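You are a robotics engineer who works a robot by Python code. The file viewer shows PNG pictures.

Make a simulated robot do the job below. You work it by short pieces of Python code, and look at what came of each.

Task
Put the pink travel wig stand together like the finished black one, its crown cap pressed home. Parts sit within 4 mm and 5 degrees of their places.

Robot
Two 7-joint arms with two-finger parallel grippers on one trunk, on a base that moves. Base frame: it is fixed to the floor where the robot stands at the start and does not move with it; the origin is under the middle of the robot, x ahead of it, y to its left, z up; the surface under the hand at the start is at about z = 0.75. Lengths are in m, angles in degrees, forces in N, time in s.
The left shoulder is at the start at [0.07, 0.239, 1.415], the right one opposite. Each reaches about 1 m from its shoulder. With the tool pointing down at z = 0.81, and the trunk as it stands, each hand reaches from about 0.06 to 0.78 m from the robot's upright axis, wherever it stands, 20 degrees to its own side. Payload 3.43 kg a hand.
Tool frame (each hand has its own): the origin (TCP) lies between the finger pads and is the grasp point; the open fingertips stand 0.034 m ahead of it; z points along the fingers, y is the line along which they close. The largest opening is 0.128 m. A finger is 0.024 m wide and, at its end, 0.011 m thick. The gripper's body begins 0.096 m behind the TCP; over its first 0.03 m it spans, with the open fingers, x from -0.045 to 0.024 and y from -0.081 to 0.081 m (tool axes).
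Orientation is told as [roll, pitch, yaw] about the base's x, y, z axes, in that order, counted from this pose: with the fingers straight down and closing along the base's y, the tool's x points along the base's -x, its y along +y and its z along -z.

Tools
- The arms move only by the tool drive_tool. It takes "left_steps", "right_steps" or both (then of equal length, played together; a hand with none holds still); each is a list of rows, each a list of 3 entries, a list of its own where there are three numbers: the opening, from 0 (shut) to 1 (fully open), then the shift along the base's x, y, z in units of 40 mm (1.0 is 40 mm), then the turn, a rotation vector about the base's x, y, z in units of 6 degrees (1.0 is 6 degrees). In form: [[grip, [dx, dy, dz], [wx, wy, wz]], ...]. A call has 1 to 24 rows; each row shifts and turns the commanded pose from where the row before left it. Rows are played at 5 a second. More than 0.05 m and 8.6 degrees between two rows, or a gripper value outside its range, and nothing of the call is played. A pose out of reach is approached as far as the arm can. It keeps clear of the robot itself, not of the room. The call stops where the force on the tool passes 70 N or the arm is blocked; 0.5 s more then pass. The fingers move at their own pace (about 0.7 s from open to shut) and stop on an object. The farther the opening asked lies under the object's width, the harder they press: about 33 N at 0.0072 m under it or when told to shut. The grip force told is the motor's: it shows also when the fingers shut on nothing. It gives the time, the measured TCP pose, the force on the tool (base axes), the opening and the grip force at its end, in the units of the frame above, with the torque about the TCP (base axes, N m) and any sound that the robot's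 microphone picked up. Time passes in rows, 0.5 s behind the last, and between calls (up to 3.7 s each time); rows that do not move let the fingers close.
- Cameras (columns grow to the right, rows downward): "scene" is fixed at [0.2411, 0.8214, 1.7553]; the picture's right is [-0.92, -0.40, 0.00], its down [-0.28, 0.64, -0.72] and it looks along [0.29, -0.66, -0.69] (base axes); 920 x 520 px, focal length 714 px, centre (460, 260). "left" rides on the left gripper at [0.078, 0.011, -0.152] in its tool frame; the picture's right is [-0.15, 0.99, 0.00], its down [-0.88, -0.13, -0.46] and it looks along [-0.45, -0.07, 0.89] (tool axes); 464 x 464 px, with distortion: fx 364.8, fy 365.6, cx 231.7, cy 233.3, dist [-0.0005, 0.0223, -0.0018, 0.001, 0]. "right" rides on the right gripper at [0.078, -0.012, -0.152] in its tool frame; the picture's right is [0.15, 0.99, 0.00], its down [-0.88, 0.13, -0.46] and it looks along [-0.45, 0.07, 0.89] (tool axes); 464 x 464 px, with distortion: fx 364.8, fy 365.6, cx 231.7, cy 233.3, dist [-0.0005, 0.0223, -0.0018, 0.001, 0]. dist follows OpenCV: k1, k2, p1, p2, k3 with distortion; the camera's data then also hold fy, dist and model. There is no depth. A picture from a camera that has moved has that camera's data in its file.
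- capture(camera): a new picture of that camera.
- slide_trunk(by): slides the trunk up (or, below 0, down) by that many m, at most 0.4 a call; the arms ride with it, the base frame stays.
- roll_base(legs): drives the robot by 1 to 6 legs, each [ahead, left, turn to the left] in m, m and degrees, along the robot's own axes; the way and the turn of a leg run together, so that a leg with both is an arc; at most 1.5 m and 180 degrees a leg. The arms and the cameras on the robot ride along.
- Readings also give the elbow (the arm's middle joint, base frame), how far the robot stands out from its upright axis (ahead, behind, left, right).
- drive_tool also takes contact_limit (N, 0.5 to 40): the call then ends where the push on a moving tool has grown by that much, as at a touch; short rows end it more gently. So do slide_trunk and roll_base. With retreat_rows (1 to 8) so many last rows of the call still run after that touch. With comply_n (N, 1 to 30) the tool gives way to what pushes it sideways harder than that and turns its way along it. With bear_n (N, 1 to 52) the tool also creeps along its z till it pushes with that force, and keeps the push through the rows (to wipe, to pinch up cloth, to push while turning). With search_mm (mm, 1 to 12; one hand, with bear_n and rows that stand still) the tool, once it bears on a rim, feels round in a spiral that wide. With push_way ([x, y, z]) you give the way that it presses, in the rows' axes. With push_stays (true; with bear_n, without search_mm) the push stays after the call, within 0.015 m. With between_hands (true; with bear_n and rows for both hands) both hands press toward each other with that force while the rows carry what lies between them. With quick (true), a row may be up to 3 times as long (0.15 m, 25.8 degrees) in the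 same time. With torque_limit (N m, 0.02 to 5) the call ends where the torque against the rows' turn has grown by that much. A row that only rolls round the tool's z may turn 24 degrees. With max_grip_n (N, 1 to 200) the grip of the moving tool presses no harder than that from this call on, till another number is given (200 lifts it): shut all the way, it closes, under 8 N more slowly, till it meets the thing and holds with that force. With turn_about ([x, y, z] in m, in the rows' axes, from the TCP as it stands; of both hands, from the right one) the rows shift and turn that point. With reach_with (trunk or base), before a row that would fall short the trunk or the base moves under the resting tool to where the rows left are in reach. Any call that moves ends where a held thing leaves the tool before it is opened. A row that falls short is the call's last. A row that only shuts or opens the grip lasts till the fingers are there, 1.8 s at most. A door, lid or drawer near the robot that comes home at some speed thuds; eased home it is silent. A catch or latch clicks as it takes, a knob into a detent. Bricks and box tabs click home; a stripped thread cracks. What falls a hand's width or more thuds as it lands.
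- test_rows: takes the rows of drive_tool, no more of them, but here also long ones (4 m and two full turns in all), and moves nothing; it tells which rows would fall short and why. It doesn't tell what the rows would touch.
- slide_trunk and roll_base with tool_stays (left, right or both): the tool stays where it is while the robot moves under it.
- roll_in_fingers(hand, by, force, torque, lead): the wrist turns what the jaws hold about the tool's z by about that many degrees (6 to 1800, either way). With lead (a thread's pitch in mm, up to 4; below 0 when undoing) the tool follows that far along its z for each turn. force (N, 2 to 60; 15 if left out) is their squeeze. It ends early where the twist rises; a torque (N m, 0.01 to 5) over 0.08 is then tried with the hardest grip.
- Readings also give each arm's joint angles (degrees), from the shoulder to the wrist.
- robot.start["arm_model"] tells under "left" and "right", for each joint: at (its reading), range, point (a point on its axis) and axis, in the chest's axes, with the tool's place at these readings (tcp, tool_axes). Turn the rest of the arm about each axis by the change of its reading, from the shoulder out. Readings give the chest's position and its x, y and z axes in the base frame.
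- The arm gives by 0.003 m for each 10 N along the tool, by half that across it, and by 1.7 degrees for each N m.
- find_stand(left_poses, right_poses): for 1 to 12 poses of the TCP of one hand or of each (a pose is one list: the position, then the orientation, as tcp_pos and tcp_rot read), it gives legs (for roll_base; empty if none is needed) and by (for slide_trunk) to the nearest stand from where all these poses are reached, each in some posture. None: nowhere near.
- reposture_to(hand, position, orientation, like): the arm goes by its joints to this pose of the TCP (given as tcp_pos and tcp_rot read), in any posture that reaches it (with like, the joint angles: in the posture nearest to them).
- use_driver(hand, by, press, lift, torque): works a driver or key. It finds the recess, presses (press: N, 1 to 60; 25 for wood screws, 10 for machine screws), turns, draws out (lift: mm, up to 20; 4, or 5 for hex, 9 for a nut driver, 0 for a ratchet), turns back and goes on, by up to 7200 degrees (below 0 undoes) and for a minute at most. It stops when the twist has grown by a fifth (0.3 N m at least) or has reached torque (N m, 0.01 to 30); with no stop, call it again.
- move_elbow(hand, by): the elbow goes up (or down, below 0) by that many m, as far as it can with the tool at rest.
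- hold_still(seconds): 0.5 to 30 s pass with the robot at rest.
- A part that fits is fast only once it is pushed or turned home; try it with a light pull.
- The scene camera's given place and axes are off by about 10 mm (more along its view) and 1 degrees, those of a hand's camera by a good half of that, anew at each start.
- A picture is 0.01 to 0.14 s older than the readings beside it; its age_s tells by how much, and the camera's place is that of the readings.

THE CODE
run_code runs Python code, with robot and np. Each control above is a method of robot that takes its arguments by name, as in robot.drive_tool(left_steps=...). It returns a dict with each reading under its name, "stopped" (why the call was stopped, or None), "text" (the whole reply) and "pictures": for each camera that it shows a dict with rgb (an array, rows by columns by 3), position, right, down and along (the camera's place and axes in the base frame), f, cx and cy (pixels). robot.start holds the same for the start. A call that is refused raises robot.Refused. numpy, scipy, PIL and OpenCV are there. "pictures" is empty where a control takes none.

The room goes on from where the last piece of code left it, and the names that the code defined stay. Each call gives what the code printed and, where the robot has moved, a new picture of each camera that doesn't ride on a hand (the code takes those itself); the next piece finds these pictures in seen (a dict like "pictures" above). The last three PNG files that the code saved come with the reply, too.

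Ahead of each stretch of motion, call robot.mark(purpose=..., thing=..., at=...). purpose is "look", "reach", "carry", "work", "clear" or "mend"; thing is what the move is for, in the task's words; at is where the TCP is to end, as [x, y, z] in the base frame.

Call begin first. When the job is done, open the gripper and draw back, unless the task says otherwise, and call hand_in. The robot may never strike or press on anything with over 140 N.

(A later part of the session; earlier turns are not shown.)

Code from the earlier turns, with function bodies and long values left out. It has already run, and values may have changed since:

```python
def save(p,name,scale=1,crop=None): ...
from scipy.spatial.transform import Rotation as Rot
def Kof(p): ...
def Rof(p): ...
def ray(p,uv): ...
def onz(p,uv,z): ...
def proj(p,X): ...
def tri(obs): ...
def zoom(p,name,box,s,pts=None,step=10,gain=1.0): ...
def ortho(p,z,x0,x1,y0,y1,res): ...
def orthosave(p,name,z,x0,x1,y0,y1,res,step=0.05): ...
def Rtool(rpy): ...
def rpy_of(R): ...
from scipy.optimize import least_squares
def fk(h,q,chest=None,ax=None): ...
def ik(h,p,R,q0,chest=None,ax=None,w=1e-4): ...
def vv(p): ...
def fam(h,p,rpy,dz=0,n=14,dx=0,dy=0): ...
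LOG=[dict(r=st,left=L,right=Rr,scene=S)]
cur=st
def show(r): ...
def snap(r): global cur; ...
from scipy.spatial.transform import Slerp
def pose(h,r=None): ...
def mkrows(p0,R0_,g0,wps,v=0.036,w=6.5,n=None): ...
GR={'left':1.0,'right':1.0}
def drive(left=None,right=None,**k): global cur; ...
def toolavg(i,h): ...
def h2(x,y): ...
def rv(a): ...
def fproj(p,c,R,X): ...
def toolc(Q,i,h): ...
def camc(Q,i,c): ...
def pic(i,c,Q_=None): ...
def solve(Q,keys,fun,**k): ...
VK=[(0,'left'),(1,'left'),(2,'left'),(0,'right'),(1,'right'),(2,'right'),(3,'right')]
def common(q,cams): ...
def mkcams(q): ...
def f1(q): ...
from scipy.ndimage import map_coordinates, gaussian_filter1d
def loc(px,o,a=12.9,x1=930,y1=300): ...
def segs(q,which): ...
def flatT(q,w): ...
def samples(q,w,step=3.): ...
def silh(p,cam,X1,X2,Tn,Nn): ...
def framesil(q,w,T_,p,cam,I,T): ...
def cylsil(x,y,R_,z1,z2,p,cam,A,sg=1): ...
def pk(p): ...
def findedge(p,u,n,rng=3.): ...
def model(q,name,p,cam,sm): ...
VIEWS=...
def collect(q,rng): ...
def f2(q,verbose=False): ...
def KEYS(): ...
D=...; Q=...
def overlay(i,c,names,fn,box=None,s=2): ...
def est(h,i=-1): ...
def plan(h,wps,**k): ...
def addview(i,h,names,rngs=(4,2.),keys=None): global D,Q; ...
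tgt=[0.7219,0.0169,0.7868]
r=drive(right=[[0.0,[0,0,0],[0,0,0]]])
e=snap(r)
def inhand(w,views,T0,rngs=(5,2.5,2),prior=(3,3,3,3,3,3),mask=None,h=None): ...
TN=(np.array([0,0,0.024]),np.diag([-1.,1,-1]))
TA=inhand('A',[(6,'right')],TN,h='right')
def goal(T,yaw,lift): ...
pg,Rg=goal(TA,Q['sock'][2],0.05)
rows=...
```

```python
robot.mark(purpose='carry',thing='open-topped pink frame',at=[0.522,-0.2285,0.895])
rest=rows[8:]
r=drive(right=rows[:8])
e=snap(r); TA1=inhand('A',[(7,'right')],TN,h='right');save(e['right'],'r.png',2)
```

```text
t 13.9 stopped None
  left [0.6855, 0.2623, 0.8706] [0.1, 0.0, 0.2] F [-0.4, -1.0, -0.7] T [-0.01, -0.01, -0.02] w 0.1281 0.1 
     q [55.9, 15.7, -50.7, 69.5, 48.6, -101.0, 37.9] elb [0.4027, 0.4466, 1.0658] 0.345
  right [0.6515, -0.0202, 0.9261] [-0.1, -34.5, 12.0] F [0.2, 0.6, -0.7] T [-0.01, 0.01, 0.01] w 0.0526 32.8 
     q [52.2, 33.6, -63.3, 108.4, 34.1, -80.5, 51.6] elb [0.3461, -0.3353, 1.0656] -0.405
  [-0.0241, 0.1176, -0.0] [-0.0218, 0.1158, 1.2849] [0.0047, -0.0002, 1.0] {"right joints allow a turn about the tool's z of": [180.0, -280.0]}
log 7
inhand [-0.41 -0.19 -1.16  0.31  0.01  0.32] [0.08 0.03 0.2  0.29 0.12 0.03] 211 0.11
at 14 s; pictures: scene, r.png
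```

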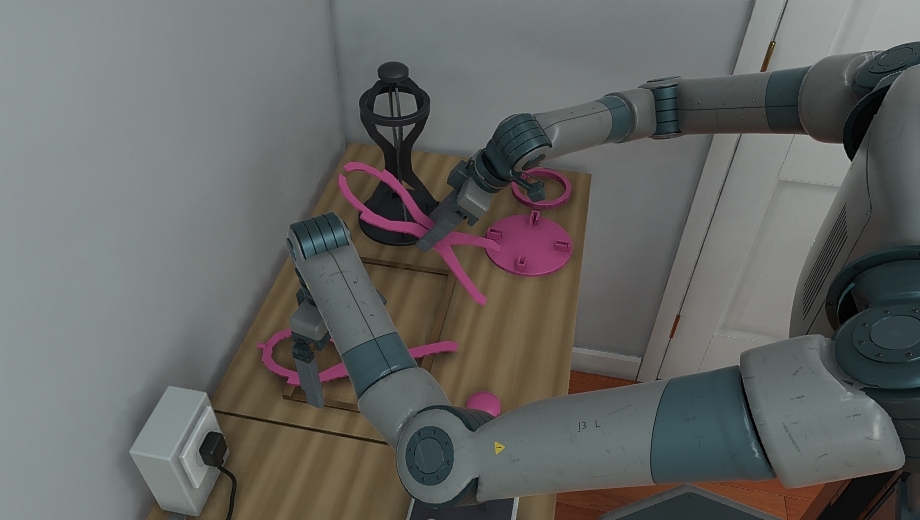

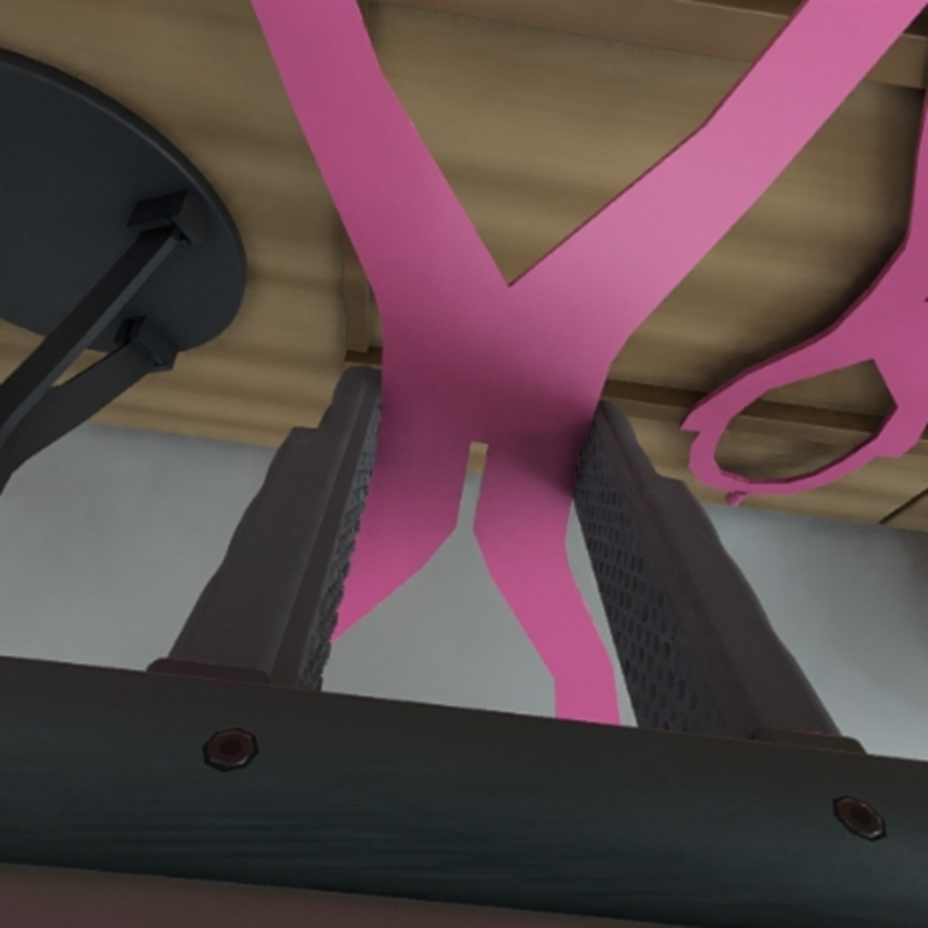

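```python
rr=[[a[0],list(a[1]),list(a[2])] for a in rest]
rr[-1][1][2]-=0.008/0.04; rr.append([0.0,[0,0,-0.008/0.04],[0,0,0]])
r=drive(right=rr)
e=snap(r); TA1=inhand('A',[(8,'right')],TN,h='right');zoom(e['scene'],'a.png',(470,50,610,290),5)
p,R=est('right');print(p+R@TA1[0],R@TA1[1])
```

```text
t 17.5 stopped None
  left [0.6832, 0.2624, 0.8713] [0.1, 0.0, 0.2] F [-0.7, 0.6, -0.7] T [0.02, 0.0, 0.01] w 0.1281 0.0 
     q [55.9, 15.6, -50.7, 69.1, 48.5, -100.8, 37.7] elb [0.3995, 0.4449, 1.0668] 0.344
  right [0.5224, -0.2299, 0.9275] [-30.6, -89.6, 40.9] F [-0.7, 0.4, -0.8] T [0.0, 0.0, 0.0] w 0.0526 32.6 
     q [-3.7, 60.0, -39.5, 118.4, -70.6, -39.2, 116.8] elb [0.0546, -0.4851, 1.0535] -0.485
  [-0.0241, 0.1176, -0.1] [-0.0243, 0.1139, 1.2861] [0.0034, -0.0012, 1.0] {"right joints allow a turn about the tool's z of": [240.0, -300.0]}
log 8
inhand [-0.59 -0.23 -0.65  0.4  -0.19  0.22] [0.09 0.03 0.21 0.3  0.12 0.03] 212 0.16
[ 0.5443 -0.2258  0.9287] [[ 0.0026 -0.1721 -0.9851]
 [ 0.0009  0.9851 -0.1721]
 [ 1.     -0.0005  0.0027]]
at 17 s; pictures: scene, a.png
```

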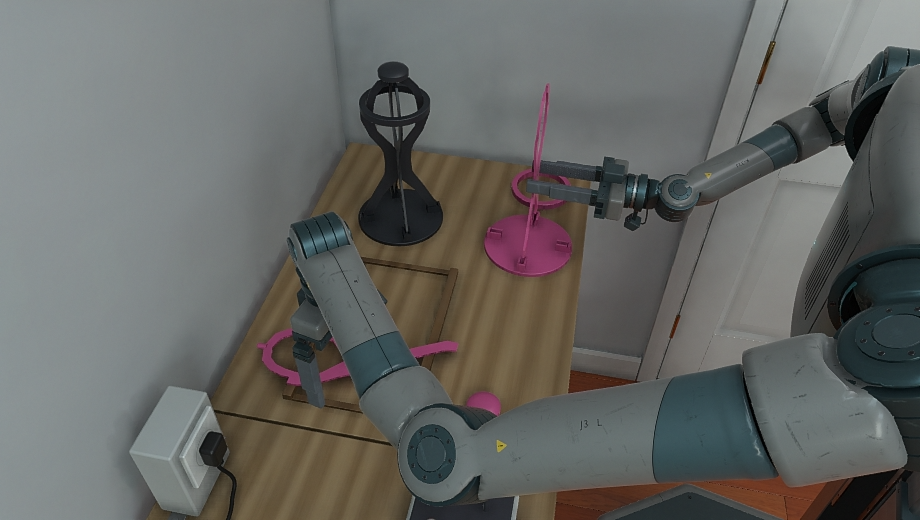

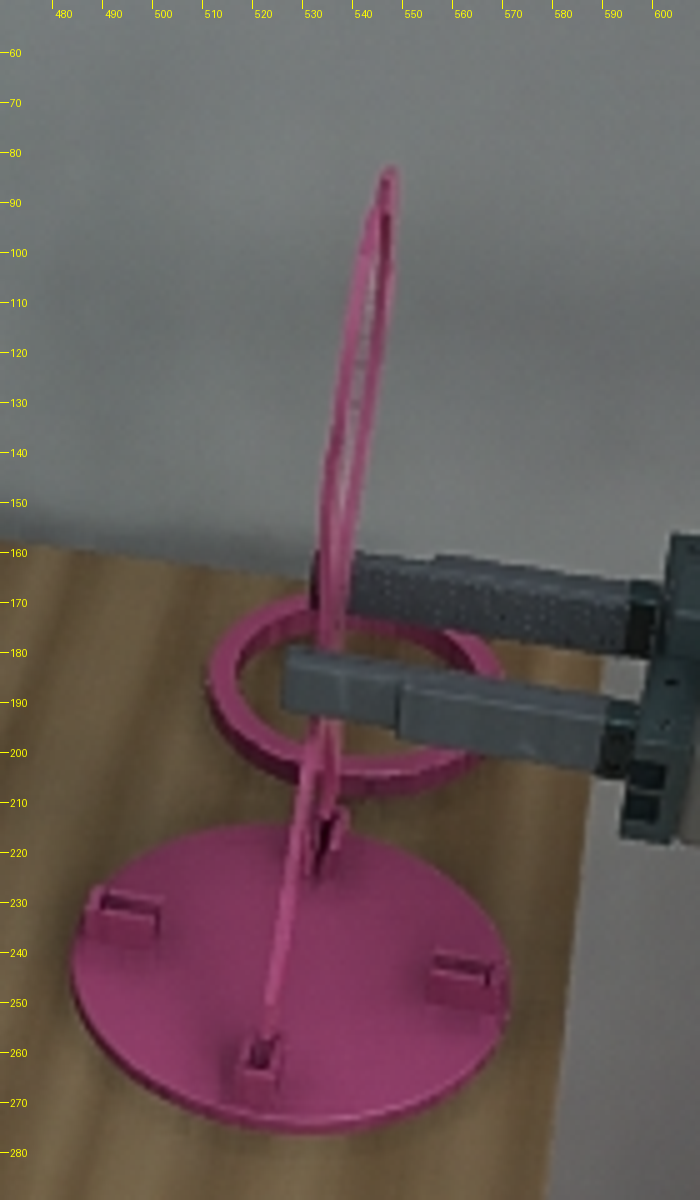

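```python
def avgscene(n=6):
    p=dict(robot.capture(camera='scene')['pictures']['scene']);p['rgb']=np.mean([robot.capture(camera='scene')['pictures']['scene']['rgb'] for _ in range(n)],0).astype(np.uint8);return p
def idealT(yaw,lift): return np.array([Q['sock'][0],Q['sock'][1],Q['disc'][1]-Q['outer'][0]])/1000+[0,0,lift],rv([0,0,yaw])@rv([0,-90,0])
def fpts(w,T,step=12):
    a,b=segs(Q,w);I,t=samples(Q,w,step);X=(a[I]+(b-a)[I]*t[:,None])/1000;return T[0]+X@T[1][:,:2].T
def sockpts(rs=(60,70,78),z=None):
    x,y,a,R_,z0=Q['sock'];return np.array([[x+r_*np.cos(np.radians(a+90*j)),y+r_*np.sin(np.radians(a+90*j)),z or z0] for j in range(4) for r_ in rs])/1000
sc=pic(8,'scene');sc['rgb']=avgscene()['rgb']
pts=proj(sc,np.vstack([fpts('A',idealT(Q['sock'][2],0.033)),sockpts()]))
zoom(sc,'a.png',(500,185,560,280),12,pts,gain=1.5);zoom(sc,'b.png',(500,185,560,280),12,gain=1.5);zoom(sc,'c.png',(515,75,565,180),11,pts,gain=1.5)
```

```text
at 17 s; pictures: a.png, b.png, c.png
```

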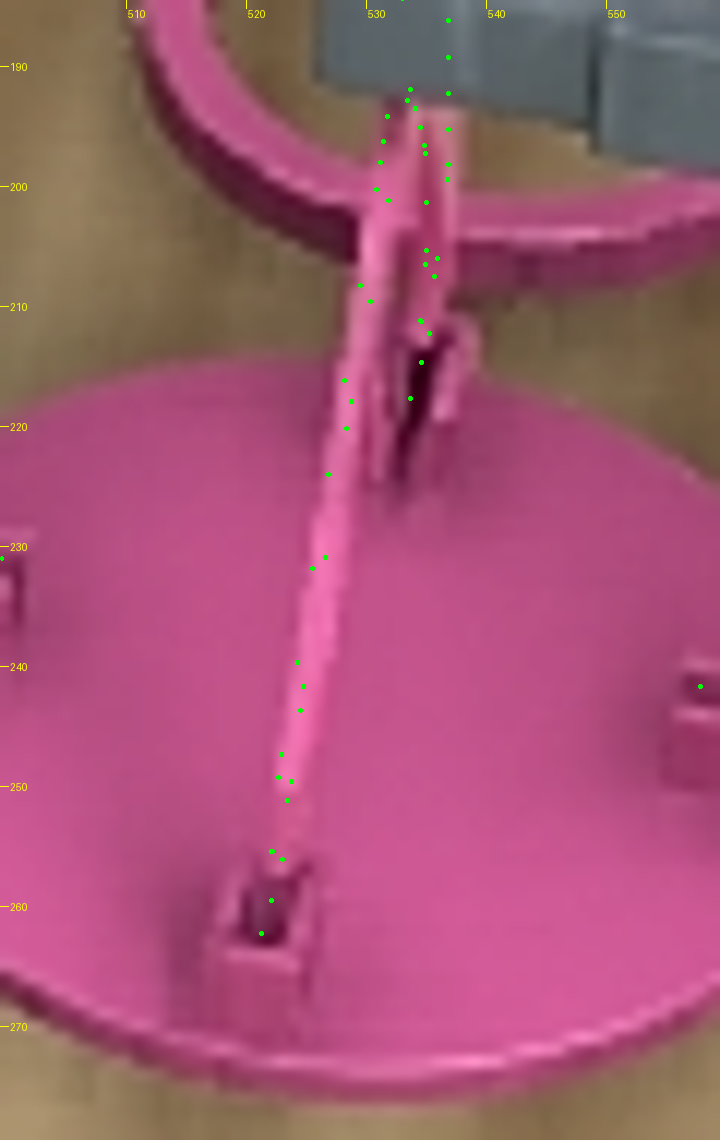

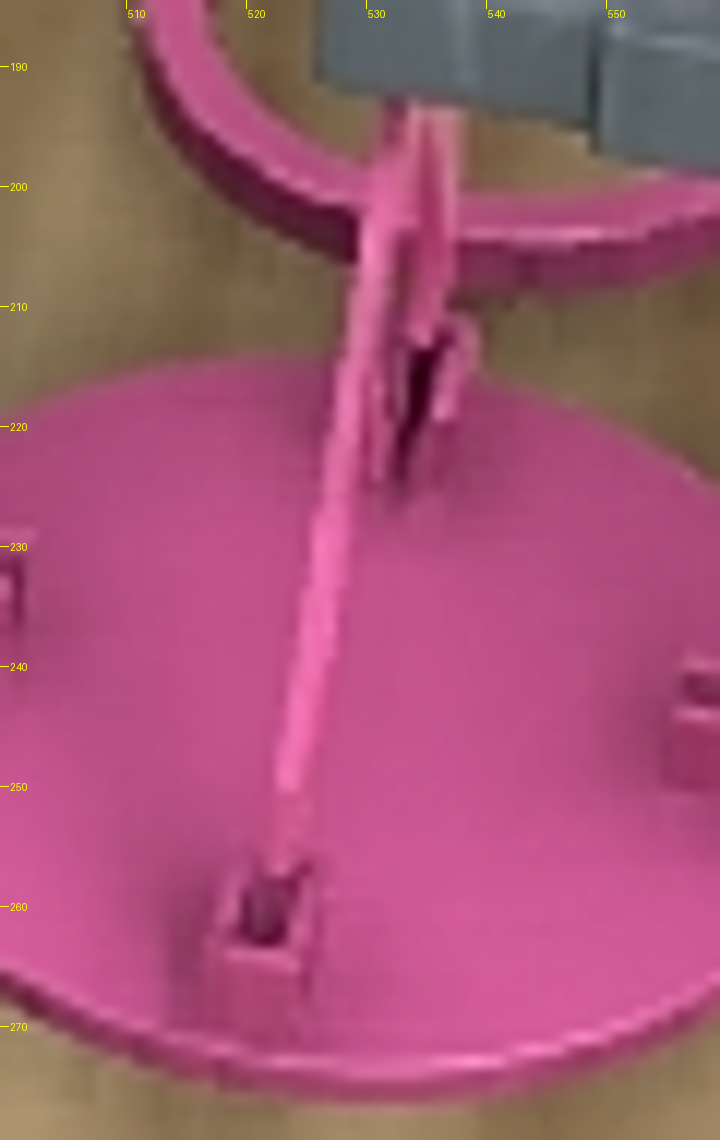

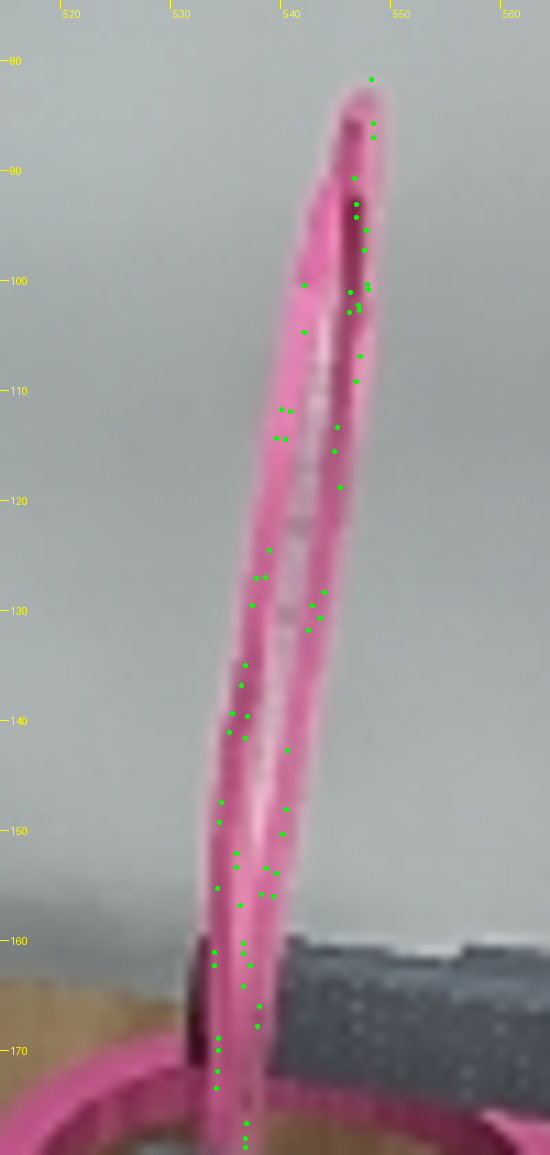

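```python
def row(g,d=(0,0,0),w=(0,0,0)): return [float(g),[float(a)/40 for a in d],[float(a)/6 for a in w]]
rr=[row(0,(0.2,0.5,-4.5),(0.02,-0.12,0))]*2+[row(0,(0,0,-3))]+[row(0,(0,0,-2))]*9+[row(0,(0,0,-1))]*5
r=drive(right=rr,contact_limit=5);print(r['text'][-500:])
e=snap(r); TA1=inhand('A',[(len(LOG)-1,'right')],TN,h='right');zoom(e['scene'],'a.png',(470,150,600,290),8,gain=1.5)
p,R=est('right');print(p+R@TA1[0],R@TA1[1])
```

```text
0.4725, 1.0328]
right joints allow a turn about the tool's z of: [240.0, -300.0]
trunk travel left (down, up): [-0.765, 0.175]
robot x, y, heading: [-0.0241, 0.1176, -0.0]
stands out: [0.767, 0.299, 0.417, 0.675]
chest position: [-0.0243, 0.114, 1.286]
chest axes: [[1.0, 0.0026, -0.0033], [-0.0026, 1.0, 0.0011], [0.0033, -0.0011, 1.0]]
stopped in row 15 (right hand): the force on the tool changed by as much as was asked; the commanded pose now lies on the row's line, as far along as the tool got
t 20.9 stopped stopped in row 15 (right hand): the force on the tool changed by as much as was asked; the commanded pose now lies on the row's line, as far along as the tool got
  left [0.6834, 0.2622, 0.8712] [0.1, 0.0, 0.1] F [-0.2, 0.0, 0.5] T [0.01, 0.01, 0.0] w 0.1281 0.0 
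     q [55.9, 15.6, -50.8, 69.0, 48.5, -100.8, 37.7] elb [0.3995, 0.4449, 1.0668] 0.344
  right [0.5222, -0.2264, 0.8986] [-146.2, -89.7, 156.6] F [-0.4, -0.3, 1.4] T [0.04, -0.06, 0.01] w 0.0526 32.9 
     q [-4.4, 56.7, -39.6, 113.7, -77.5, -38.2, 121.6] elb [0.0492, -0.4725, 1.0328] -0.471
  [-0.0241, 0.1176, -0.0] [-0.0243, 0.114, 1.286] [0.0033, -0.0011, 1.0] {"right joints allow a turn about the tool's z of": [240.0, -300.0], 'stopped in row 15 (right hand)': "the force on the tool changed by as much as was asked; the commanded pose now lies on the row's line, as far along as the tool got"}
log 9
inhand [-0.6  -0.2  -0.63  0.39 -0.13  0.23] [0.09 0.03 0.22 0.3  0.12 0.03] 214 0.18
[ 0.5449 -0.2231  0.8999] [[-0.0056 -0.1739 -0.9847]
 [-0.0026  0.9848 -0.1739]
 [ 1.      0.0015 -0.006 ]]
at 21 s; pictures: scene, a.png
```

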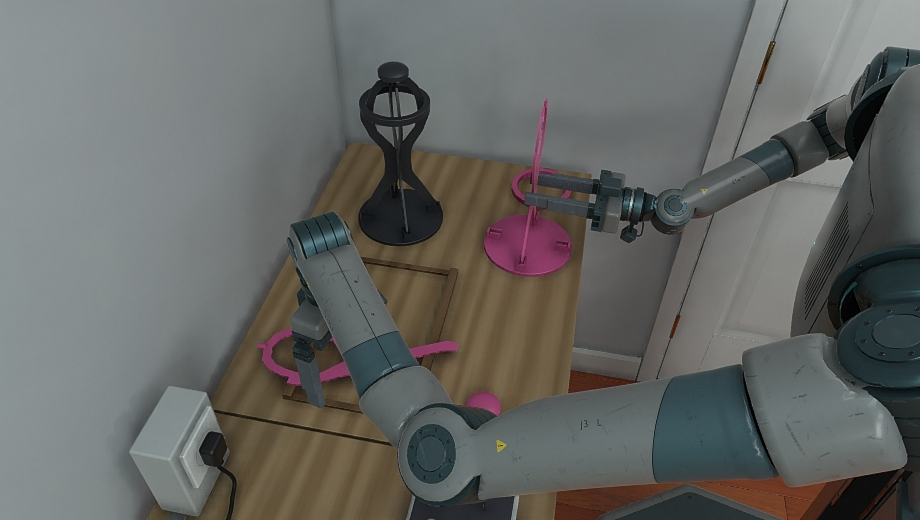

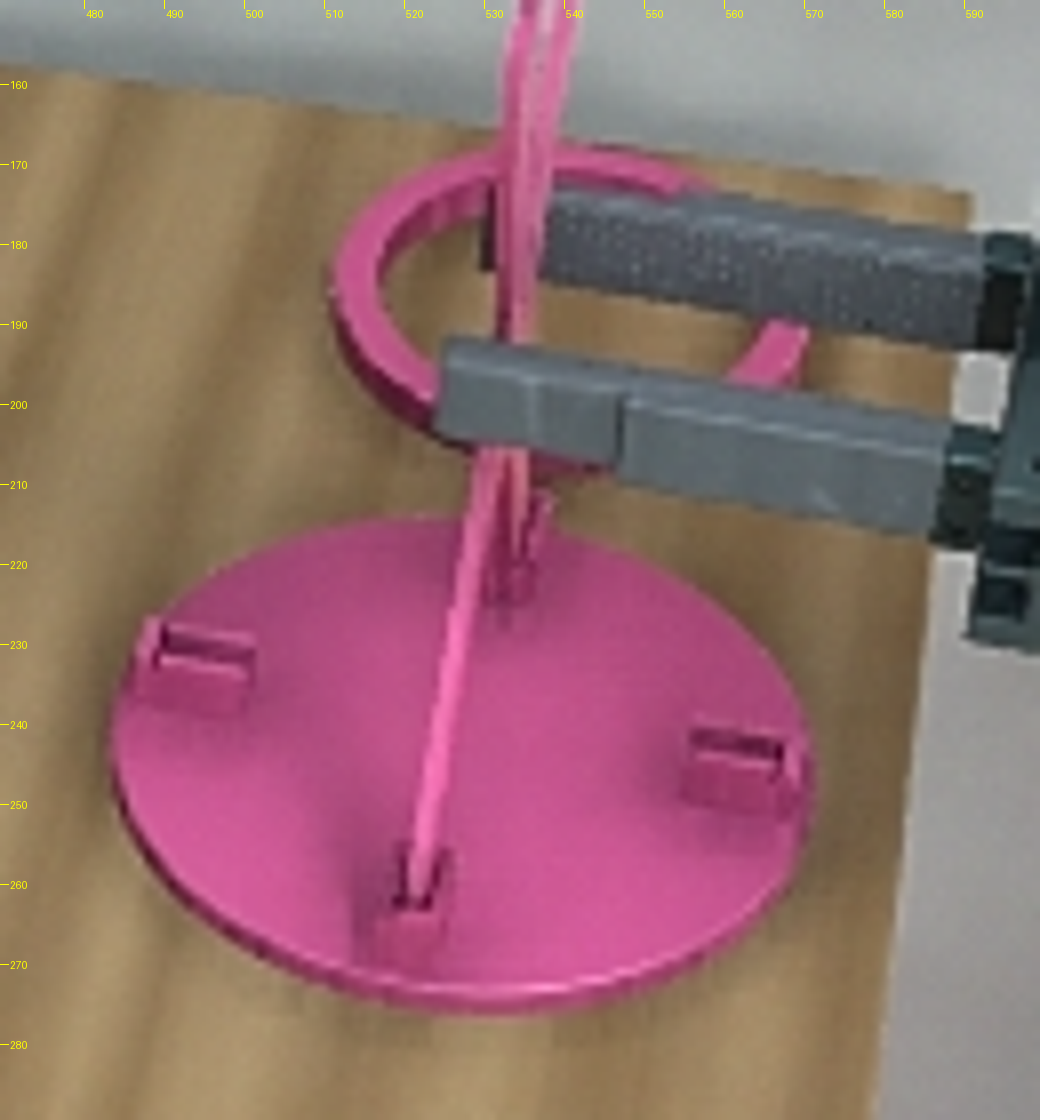

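```python
robot.mark(purpose='work',thing='open-topped pink frame',at=[0.522,-0.227,0.894])
r=drive(right=[row(0,(0,0,-1))]*8,contact_limit=18)
e=snap(r); TA1=inhand('A',[(len(LOG)-1,'right')],TN,h='right');zoom(e['scene'],'a.png',(470,150,600,290),8,gain=1.5)
p,R=est('right');print(p+R@TA1[0],R@TA1[1])
```

```text
t 22.9 stopped None
  left [0.6839, 0.263, 0.8711] [0.1, 0.0, 0.1] F [-0.1, -0.3, -0.7] T [0.02, 0.0, 0.02] w 0.1281 0.1 
     q [56.0, 15.5, -50.8, 68.7, 48.5, -100.7, 37.5] elb [0.3971, 0.4449, 1.0659] 0.344
  right [0.5236, -0.2282, 0.8982] [-170.3, -89.0, -179.4] F [-1.5, -1.4, 17.0] T [0.1, -0.06, 0.0] w 0.0526 32.4 
     q [-4.2, 56.1, -39.5, 112.8, -79.1, -38.1, 122.9] elb [0.0483, -0.4705, 1.0279] -0.469
  [-0.0241, 0.1176, -0.1] [-0.0258, 0.1158, 1.2844] [0.0016, -0.0004, 1.0] {"right joints allow a turn about the tool's z of": [50.0, -300.0]}
log 10
inhand [-0.68 -0.21 -0.74  0.39  0.72  0.2 ] [0.1  0.04 0.23 0.3  0.13 0.03] 212 0.17
[ 0.546  -0.2237  0.8992] [[-0.0038 -0.1724 -0.985 ]
 [-0.0014  0.985  -0.1724]
 [ 1.      0.0007 -0.004 ]]
at 23 s; pictures: scene, a.png
```

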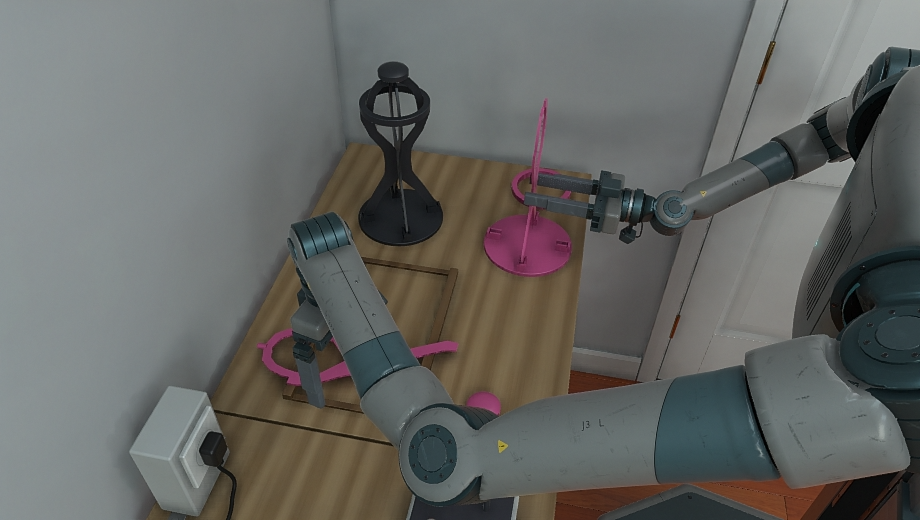

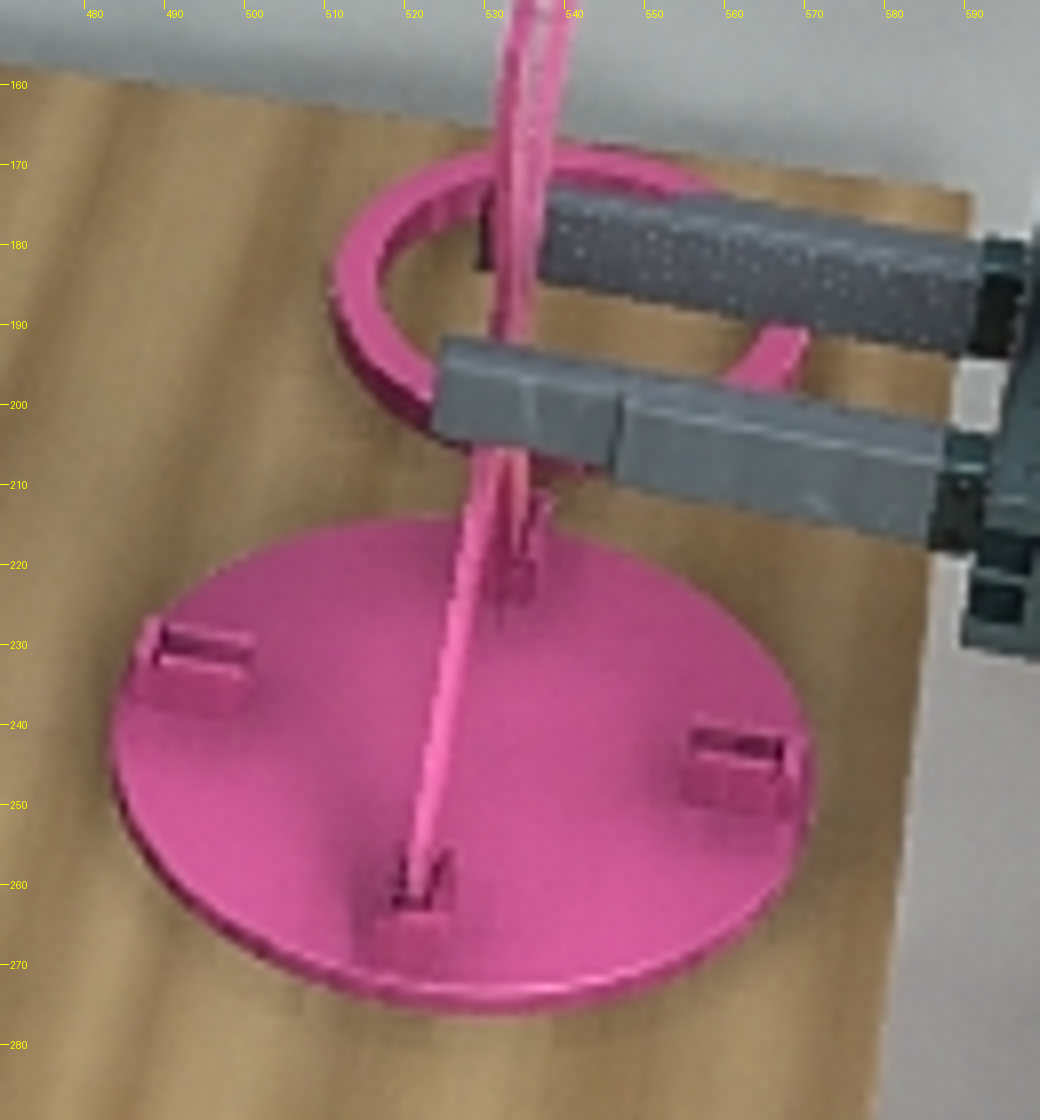

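```python
sc=pic(10,'scene');sc['rgb']=avgscene(4)['rgb']
pk_pink=pk
def pk_dark(p): return np.clip(70-p['rgb'].astype(float)[...,0],-20,100)*1.0+5
def edge2(im,u,n,rng):
    ts=np.arange(-rng-2,rng+2.01,.1);pts=u[:,None]+n[:,None]*ts[None,:,None]
    v=map_coordinates(im,[pts[...,1],pts[...,0]],order=1,mode='nearest');g=-gaussian_filter1d(v,7,order=1,axis=1)[:,20:-20]
    k=np.argmax(g,1);return u+n*ts[20+k][:,None],(g.max(1)>0.6)&(k>0)&(k<g.shape[1]-1)
def fitcyl(p,im,fn,x0,A,rngs=(5,3,2)):
    cam=(p['position'],Rof(p));x=np.array(x0,float)
    for rng in rngs:
        u,n=cylsil(*fn(x),p,cam,A);E,ok=edge2(im,u,n,rng)
        def f(x):
            u,n=cylsil(*fn(x),p,cam,A[ok]);return np.sum((E[ok]-u)*n,1)/.4
        s=least_squares(f,x,loss='cauchy');x=s.x
    print(x.round(2),ok.sum(),(np.median(abs(s.fun))*.4).round(2));return x,cylsil(*fn(x),p,cam,A)[0]
AA=np.linspace(0,2*np.pi,120,endpoint=False);im=-sc['rgb'][...,0].astype(float)
c0=onz(sc,(400.5,216),0.753)*1000;print(c0)
bd,u1=fitcyl(sc,im,lambda x:(x[0],x[1],*Q['disc']),c0[:2],AA)
br,u2=fitcyl(sc,im,lambda x:(bd[0]+x[1],bd[1],x[2],x[0],x[0]+12),[1020,0,65.3],AA)
bc,u3=fitcyl(sc,im,lambda x:(bd[0]+x[1],bd[1],x[2],x[0],x[3]),[1088,0,28,1100],AA)
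zoom(sc,'a.png',(345,50,455,255),5,np.vstack([u1[::3],u2[::3],u3[::4]]),gain=1.8)
zoom(pic(2,'right'),'b.png',(55,110,225,335),5,gain=1.3)
p,R=est('right');zoom(sc,'c.png',(515,85,565,190),11,proj(sc,fpts('A',(p+R@TA1[0],R@TA1[1]))),gain=1.5)
```

```text
[ 819.1559 -189.346   753.    ]
[ 819.79 -189.9 ] 99 0.2
[1020.72    0.14   65.63] 83 0.13
[1088.01    0.14   27.1  1098.21] 82 0.19
at 23 s; pictures: a.png, b.png, c.png
```

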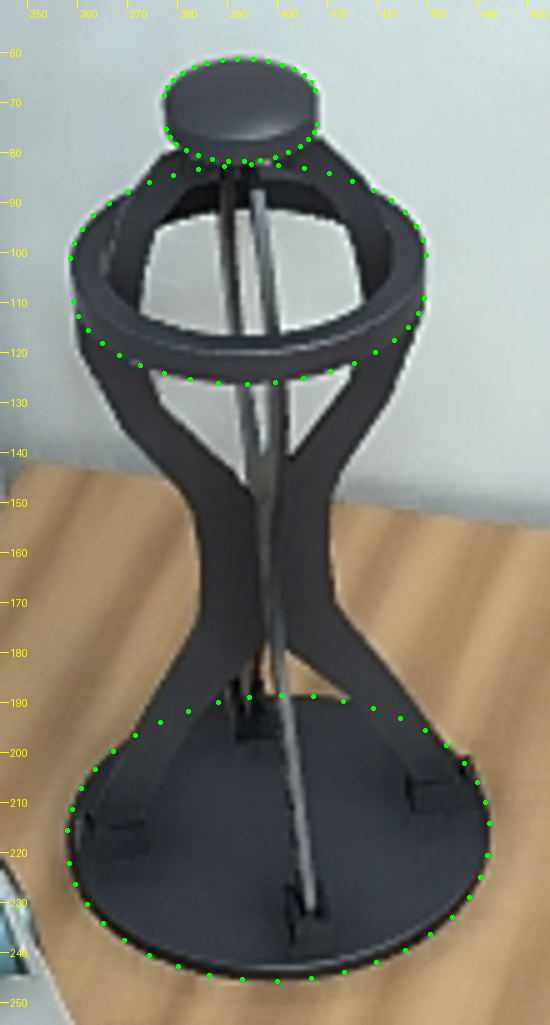

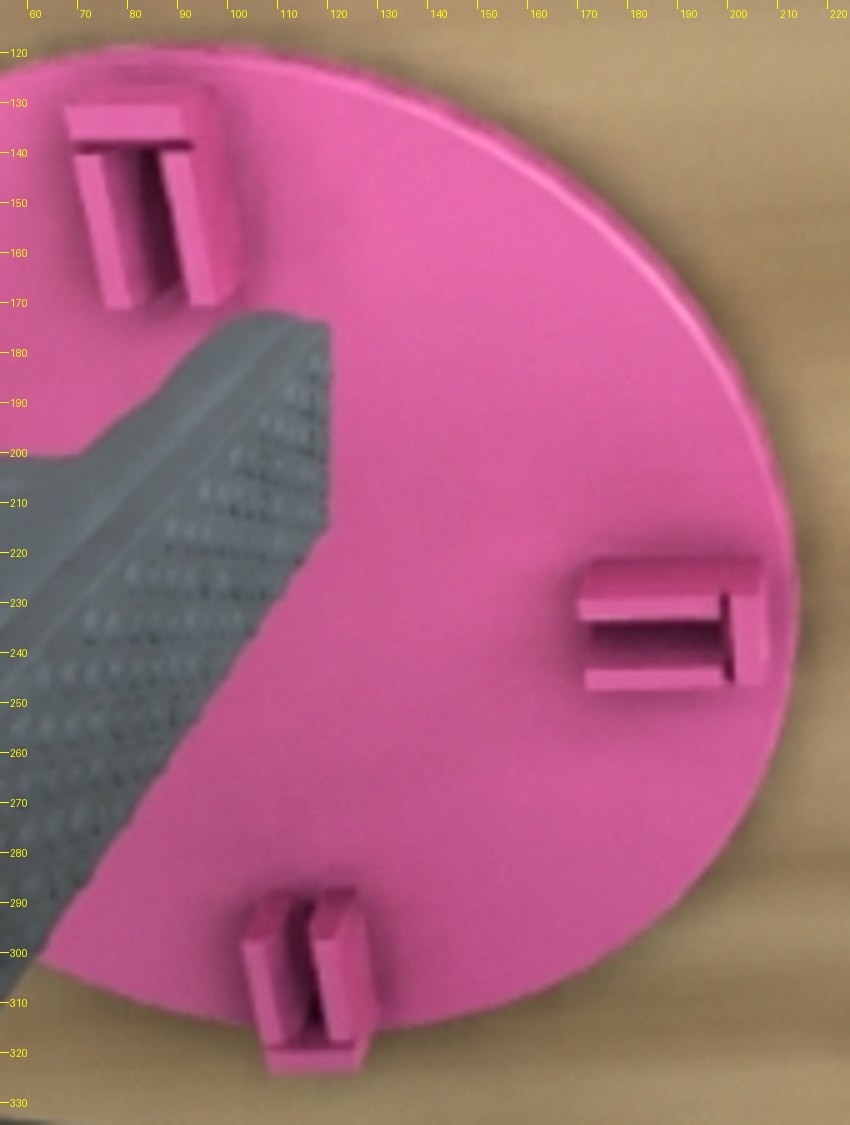

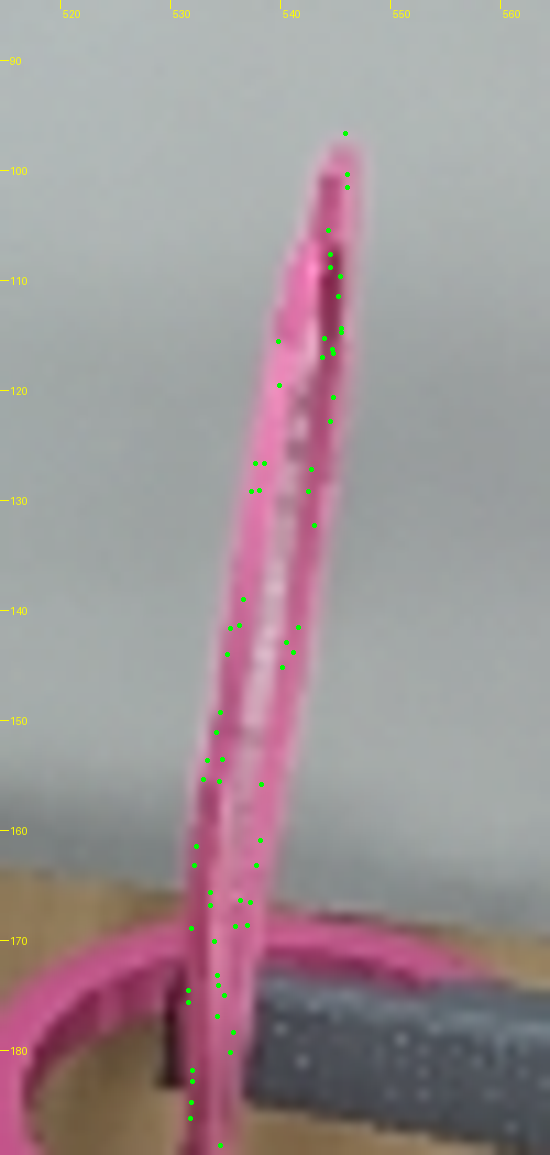

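```python
tgt=[Q['pB'][0]/1000,Q['pB'][1]/1000,0.814]
lr=plan('left',[([0.6825,0.205,0.842],Rtool([0,0,10.5]),0.68),(tgt,Rtool([0,0,12.95]),0.6)],v=0.025)
rr=[row(0,(-0.1,0,3.2))]*2+[row(0)]*(len(lr)-2)
print(len(lr),robot.test_rows(left_steps=lr,right_steps=rr)['text'])
robot.mark(purpose='reach',thing='pink frame with the peg',at=[tgt[0],tgt[1],0.787])
r=drive(left=lr,right=rr)
e=snap(r); save(e['left'],'l.png',2)
addview(len(LOG)-1,'left',['B'])
```

```text
5 every row is in reach
t 25.0 stopped None
  left [0.6826, 0.1904, 0.8131] [-0.1, 0.1, 13.0] F [0.2, -0.5, 0.8] T [0.0, 0.01, -0.02] w 0.077 0.0 
     q [53.3, 6.5, -50.9, 59.7, 42.0, -95.0, 50.6] elb [0.3997, 0.3814, 1.0471] 0.282
  right [0.5217, -0.2288, 0.898] [-169.9, -89.1, -179.8] F [2.4, 0.2, 3.5] T [0.02, -0.29, 0.01] w 0.0526 32.8 
     q [-4.6, 56.4, -39.4, 113.3, -78.9, -38.3, 122.6] elb [0.0508, -0.4687, 1.0318] -0.468
  [-0.0242, 0.1176, -0.1] [-0.0235, 0.1139, 1.2845] [0.0032, -0.0012, 1.0] {"left joints allow a turn about the tool's z of": [230.0, -150.0], "right joints allow a turn about the tool's z of": [240.0, -300.0]}
log 11
mleft [ 6.26 -3.2   3.23  0.36 -0.02  0.24] [0.41 0.32 0.76 0.07 0.08 0.08]
mright [-2.48 -5.42  2.52  0.79  0.42 -0.17] [0.28 0.29 0.75 0.07 0.07 0.07]
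zf [765.33] [0.79]
sock [ 544.4  -224.63    9.89   84.54  772.79] [0.4  0.4  0.16 0.25 0.94]
pad [11.13 33.57] [0.15 0.7 ]
th [2.83] [0.13]
pA [721.52  17.04  12.91] [0.35 0.29 0.07]
pB [682.06 188.91  12.95] [0.38 0.28 0.07]
disc [ 89.25 755.21 749.24] [0.15 0.82 0.83]
v11left [-0.1  -0.33  0.09 -0.02 -0.04  0.04] [0.28 0.27 0.32 0.07 0.07 0.05]
est [0.6823 0.1893 0.8134] [-0.196   0.0755 13.0851]
at 25 s; pictures: scene, l.png
```

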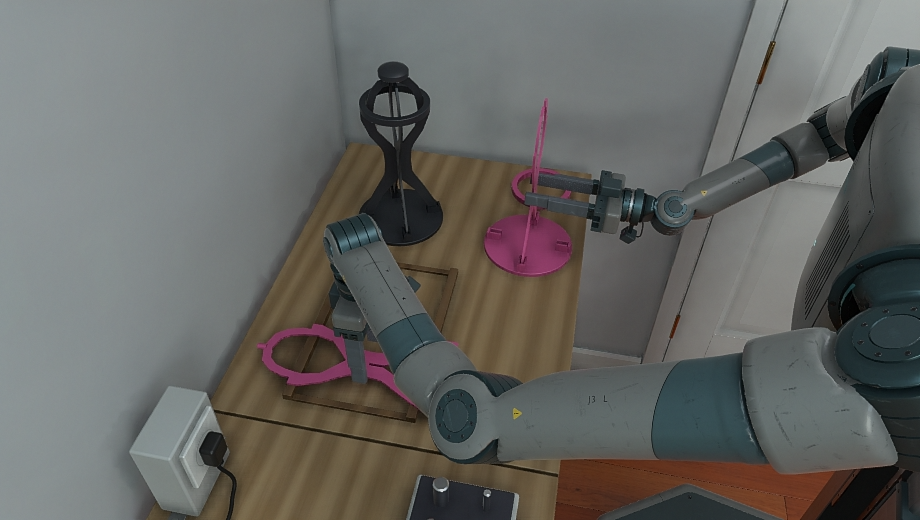

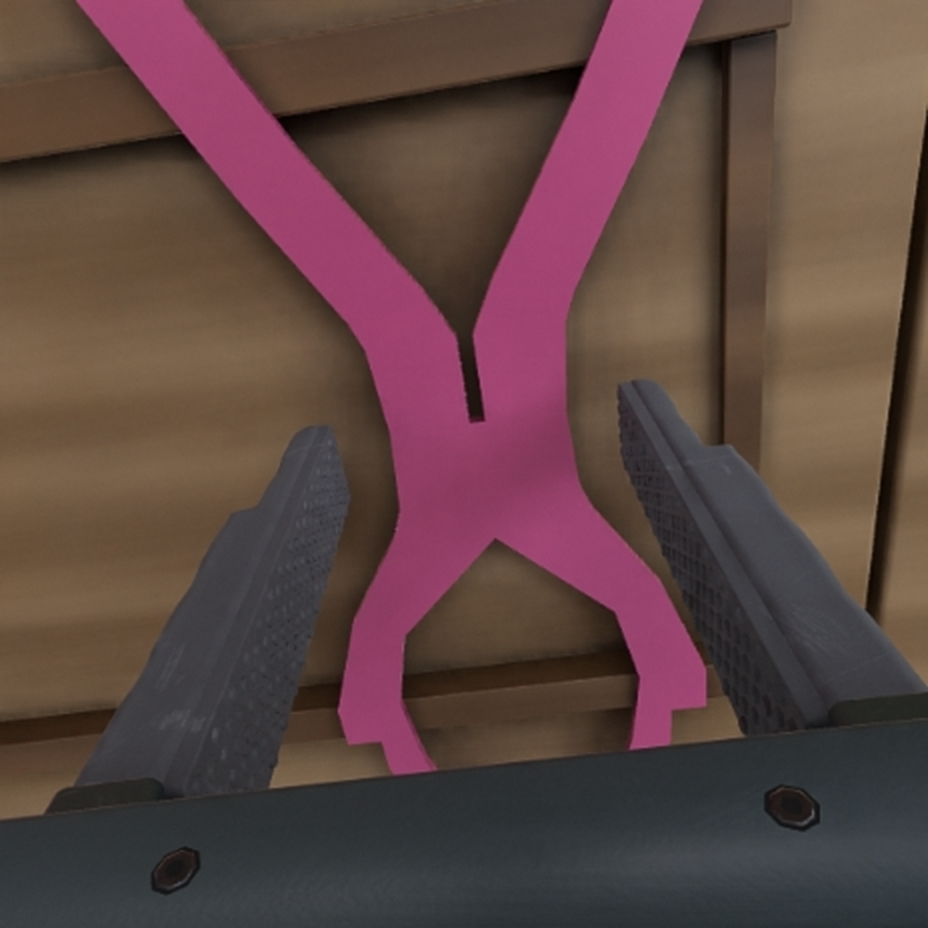

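```python
tgt=[Q['pB'][0]/1000+0.0003,Q['pB'][1]/1000,0.7868]
lr=plan('left',[(tgt,Rtool([0,0,12.95]),0.55)],n=3)
r=drive(left=lr+[row(0.55),row(0)],right=[row(0,(0.3,0,0.2),(0,-0.08,0))]*3+[row(0)]*2)
e=snap(r); save(e['left'],'l.png',2)
TB=inhand('B',[(len(LOG)-1,'left')],TN,h='left')
TA1=inhand('A',[(len(LOG)-1,'right')],TN,h='right');p,R=est('right');print(p+R@TA1[0],R@TA1[1])
p,R=est('left');print(p+R@TB[0],R@TB[1])
C0=np.array([0.5448,-0.2243,0.899]);YAW=Q['sock'][2]
def goalB(T,dz,back=0):
    Rf=rv([0,0,YAW-90])@rv([0,-90,0]); R=Rf@T[1].T; return C0+[0,0,dz]+Rf[:,2]*back-R@T[0],R
pg,Rg=goalB(TB,0.245);pw,_=goalB(TB,0.255,0.11);print(pg,pw)
Rm=Slerp([0,1],Rot.from_matrix(np.array([R,Rg])))([0.5]).as_matrix()[0]
wps=[([0.676,0.189,0.84],R,0),([0.58,0.13,1.04],Rm,0),(pw,Rg,0),(pg,Rg,0)]
rowsB=plan('left',wps,w=7.2);print(len(rowsB))
def sim(p,R,rows):
    out=[]
    for g,d,w in rows:
        p=p+np.array(d)*.04;R=rv(np.array(w)*6)@R;out.append((p,R))
    return out
XA=fpts('A',(C0,rv([0,0,YAW])@rv([0,-90,0])),5);q=np.array(cur['left_joint angles'])
for pp,RR in sim(p,R,rowsB):
    X=fpts('B',(pp+RR@TB[0],RR@TB[1]),5);q,er=ik('left',pp,RR,q,cur['chest position'],w=1e-3)
    print(pp.round(3),'zmin %.3f dA %.3f dblack %.3f umax %.3f'%(X[:,2].min(),np.linalg.norm(X[:,None]-XA[None],axis=2).min(),np.linalg.norm(X[:,:2]-[.82,-.19],axis=1).min(),(X[:,:2]@[.974,.225]).max()),q.round(0),round(er,4))
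print(robot.test_rows(left_steps=rowsB[:24])['text'])
```

```text
t 27.0 stopped None
  left [0.6812, 0.1895, 0.7887] [0.0, -0.1, 13.2] F [0.0, 0.3, -0.3] T [-0.01, -0.06, -0.04] w 0.0529 32.7 
     q [52.4, 5.7, -51.3, 56.5, 41.0, -92.0, 49.3] elb [0.3924, 0.372, 1.04] 0.274
  right [0.5229, -0.2277, 0.8978] [-161.9, -89.4, 172.1] F [0.4, -0.7, 2.9] T [0.02, -0.09, 0.0] w 0.0526 32.3 
     q [-4.4, 56.4, -39.4, 113.6, -77.8, -38.2, 121.6] elb [0.0478, -0.4703, 1.0288] -0.469
  [-0.0241, 0.1176, -0.1] [-0.0235, 0.1136, 1.2845] [0.0031, -0.0014, 1.0] {'left_mean force': [0.04, 0.01, 0.37], 'right_mean force': [0.67, -0.92, 2.98], "left joints allow a turn about the tool's z of": [230.0, -150.0], "right joints allow a turn about the tool's z of": [240.0, -300.0]}
log 12
inhand [ 0.34 -0.09  0.55 -0.12 -0.06  0.24] [0.12 0.03 0.21 0.26 0.08 0.03] 233 0.18
inhand [-0.61 -0.21 -0.74  0.37  0.71  0.19] [0.09 0.03 0.23 0.3  0.12 0.03] 213 0.18
[ 0.5449 -0.2233  0.8995] [[ 0.0031 -0.1709 -0.9853]
 [-0.0001  0.9853 -0.1709]
 [ 1.      0.0007  0.0031]]
[0.6816 0.1907 0.7642] [[ 0.9748 -0.223  -0.001 ]
 [ 0.223   0.9748 -0.0022]
 [ 0.0015  0.002   1.    ]]
[ 0.5407 -0.2001  1.1444] [ 0.5218 -0.0917  1.1544]
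25
[0.681 0.191 0.804] zmin 0.779 dA 0.234 dblack 0.340 umax 0.894 [ 53.   6. -51.  57.  41. -93.  50.] 0.0
[0.677 0.189 0.834] zmin 0.809 dA 0.234 dblack 0.339 umax 0.891 [ 54.   7. -50.  62.  42. -97.  51.] 0.0
[0.671 0.187 0.861] zmin 0.825 dA 0.241 dblack 0.331 umax 0.885 [ 53.  10. -49.  71.  43. -99.  52.] 0.0
[0.663 0.184 0.886] zmin 0.837 dA 0.249 dblack 0.321 umax 0.876 [ 52.  13. -48.  80.  44. -98.  51.] 0.0
[0.653 0.18  0.91 ] zmin 0.848 dA 0.257 dblack 0.310 umax 0.864 [ 50.  15. -47.  88.  45. -97.  51.] 0.0
[0.642 0.175 0.933] zmin 0.857 dA 0.266 dblack 0.301 umax 0.848 [ 49.  17. -46.  95.  45. -96.  50.] 0.0
[0.63  0.169 0.955] zmin 0.867 dA 0.269 dblack 0.293 umax 0.831 [ 48.  19. -45. 101.  46. -94.  48.] 0.0
[0.618 0.162 0.976] zmin 0.875 dA 0.264 dblack 0.288 umax 0.813 [ 47.  21. -44. 106.  46. -92.  47.] 0.0
[0.606 0.154 0.995] zmin 0.884 dA 0.259 dblack 0.284 umax 0.793 [ 46.  22. -43. 111.  47. -89.  45.] 0.0
[0.595 0.145 1.014] zmin 0.892 dA 0.255 dblack 0.278 umax 0.773 [ 44.  23. -42. 115.  47. -86.  42.] 0.0
[0.585 0.136 1.031] zmin 0.900 dA 0.249 dblack 0.275 umax 0.753 [ 43.  24. -41. 118.  48. -82.  39.] 0.0
[0.577 0.126 1.046] zmin 0.908 dA 0.241 dblack 0.272 umax 0.733 [ 42.  24. -40. 120.  49. -78.  36.] 0.0
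[0.569 0.111 1.063] zmin 0.918 dA 0.233 dblack 0.270 umax 0.712 [ 41.  24. -40. 122.  49. -74.  32.] 0.0
[0.56  0.093 1.079] zmin 0.930 dA 0.219 dblack 0.268 umax 0.690 [ 41.  24. -40. 123.  50. -69.  29.] 0.0
[0.552 0.072 1.096] zmin 0.943 dA 0.201 dblack 0.265 umax 0.668 [ 41.  23. -40. 123.  50. -65.  25.] 0.0
[0.544 0.047 1.111] zmin 0.957 dA 0.182 dblack 0.262 umax 0.648 [ 41.  21. -41. 123.  51. -61.  21.] 0.0
[0.537 0.021 1.125] zmin 0.970 dA 0.162 dblack 0.258 umax 0.627 [ 41.  19. -43. 122.  52. -56.  16.] 0.0
[ 0.531 -0.007  1.137] zmin 0.984 dA 0.140 dblack 0.256 umax 0.607 [ 41.  17. -44. 120.  53. -51.  10.] 0.0
[ 0.526 -0.036  1.146] zmin 0.996 dA 0.116 dblack 0.249 umax 0.587 [ 42.  15. -46. 117.  56. -46.   3.] 0.0
[ 0.523 -0.064  1.152] zmin 1.006 dA 0.093 dblack 0.245 umax 0.568 [ 43.  13. -49. 113.  61. -40.  -5.] 0.0
[ 0.522 -0.093  1.154] zmin 1.014 dA 0.071 dblack 0.234 umax 0.564 [ 44.  11. -52. 108.  69. -34. -17.] 0.0
[ 0.524 -0.122  1.154] zmin 1.013 dA 0.048 dblack 0.222 umax 0.559 [ 45.   7. -53. 105.  66. -33. -17.] 0.0
[ 0.53  -0.154  1.151] zmin 1.011 dA 0.028 dblack 0.211 umax 0.558 [ 46.   3. -54. 101.  65. -33. -17.] 0.0
[ 0.537 -0.185  1.147] zmin 1.007 dA 0.027 dblack 0.202 umax 0.558 [ 47.  -0. -55.  96.  66. -31. -19.] 0.0
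[ 0.541 -0.2    1.144] zmin 1.004 dA 0.037 dblack 0.199 umax 0.558 [ 47.  -2. -56.  93.  66. -30. -21.] 0.0
every row is in reach
at 27 s; pictures: scene, l.png
```

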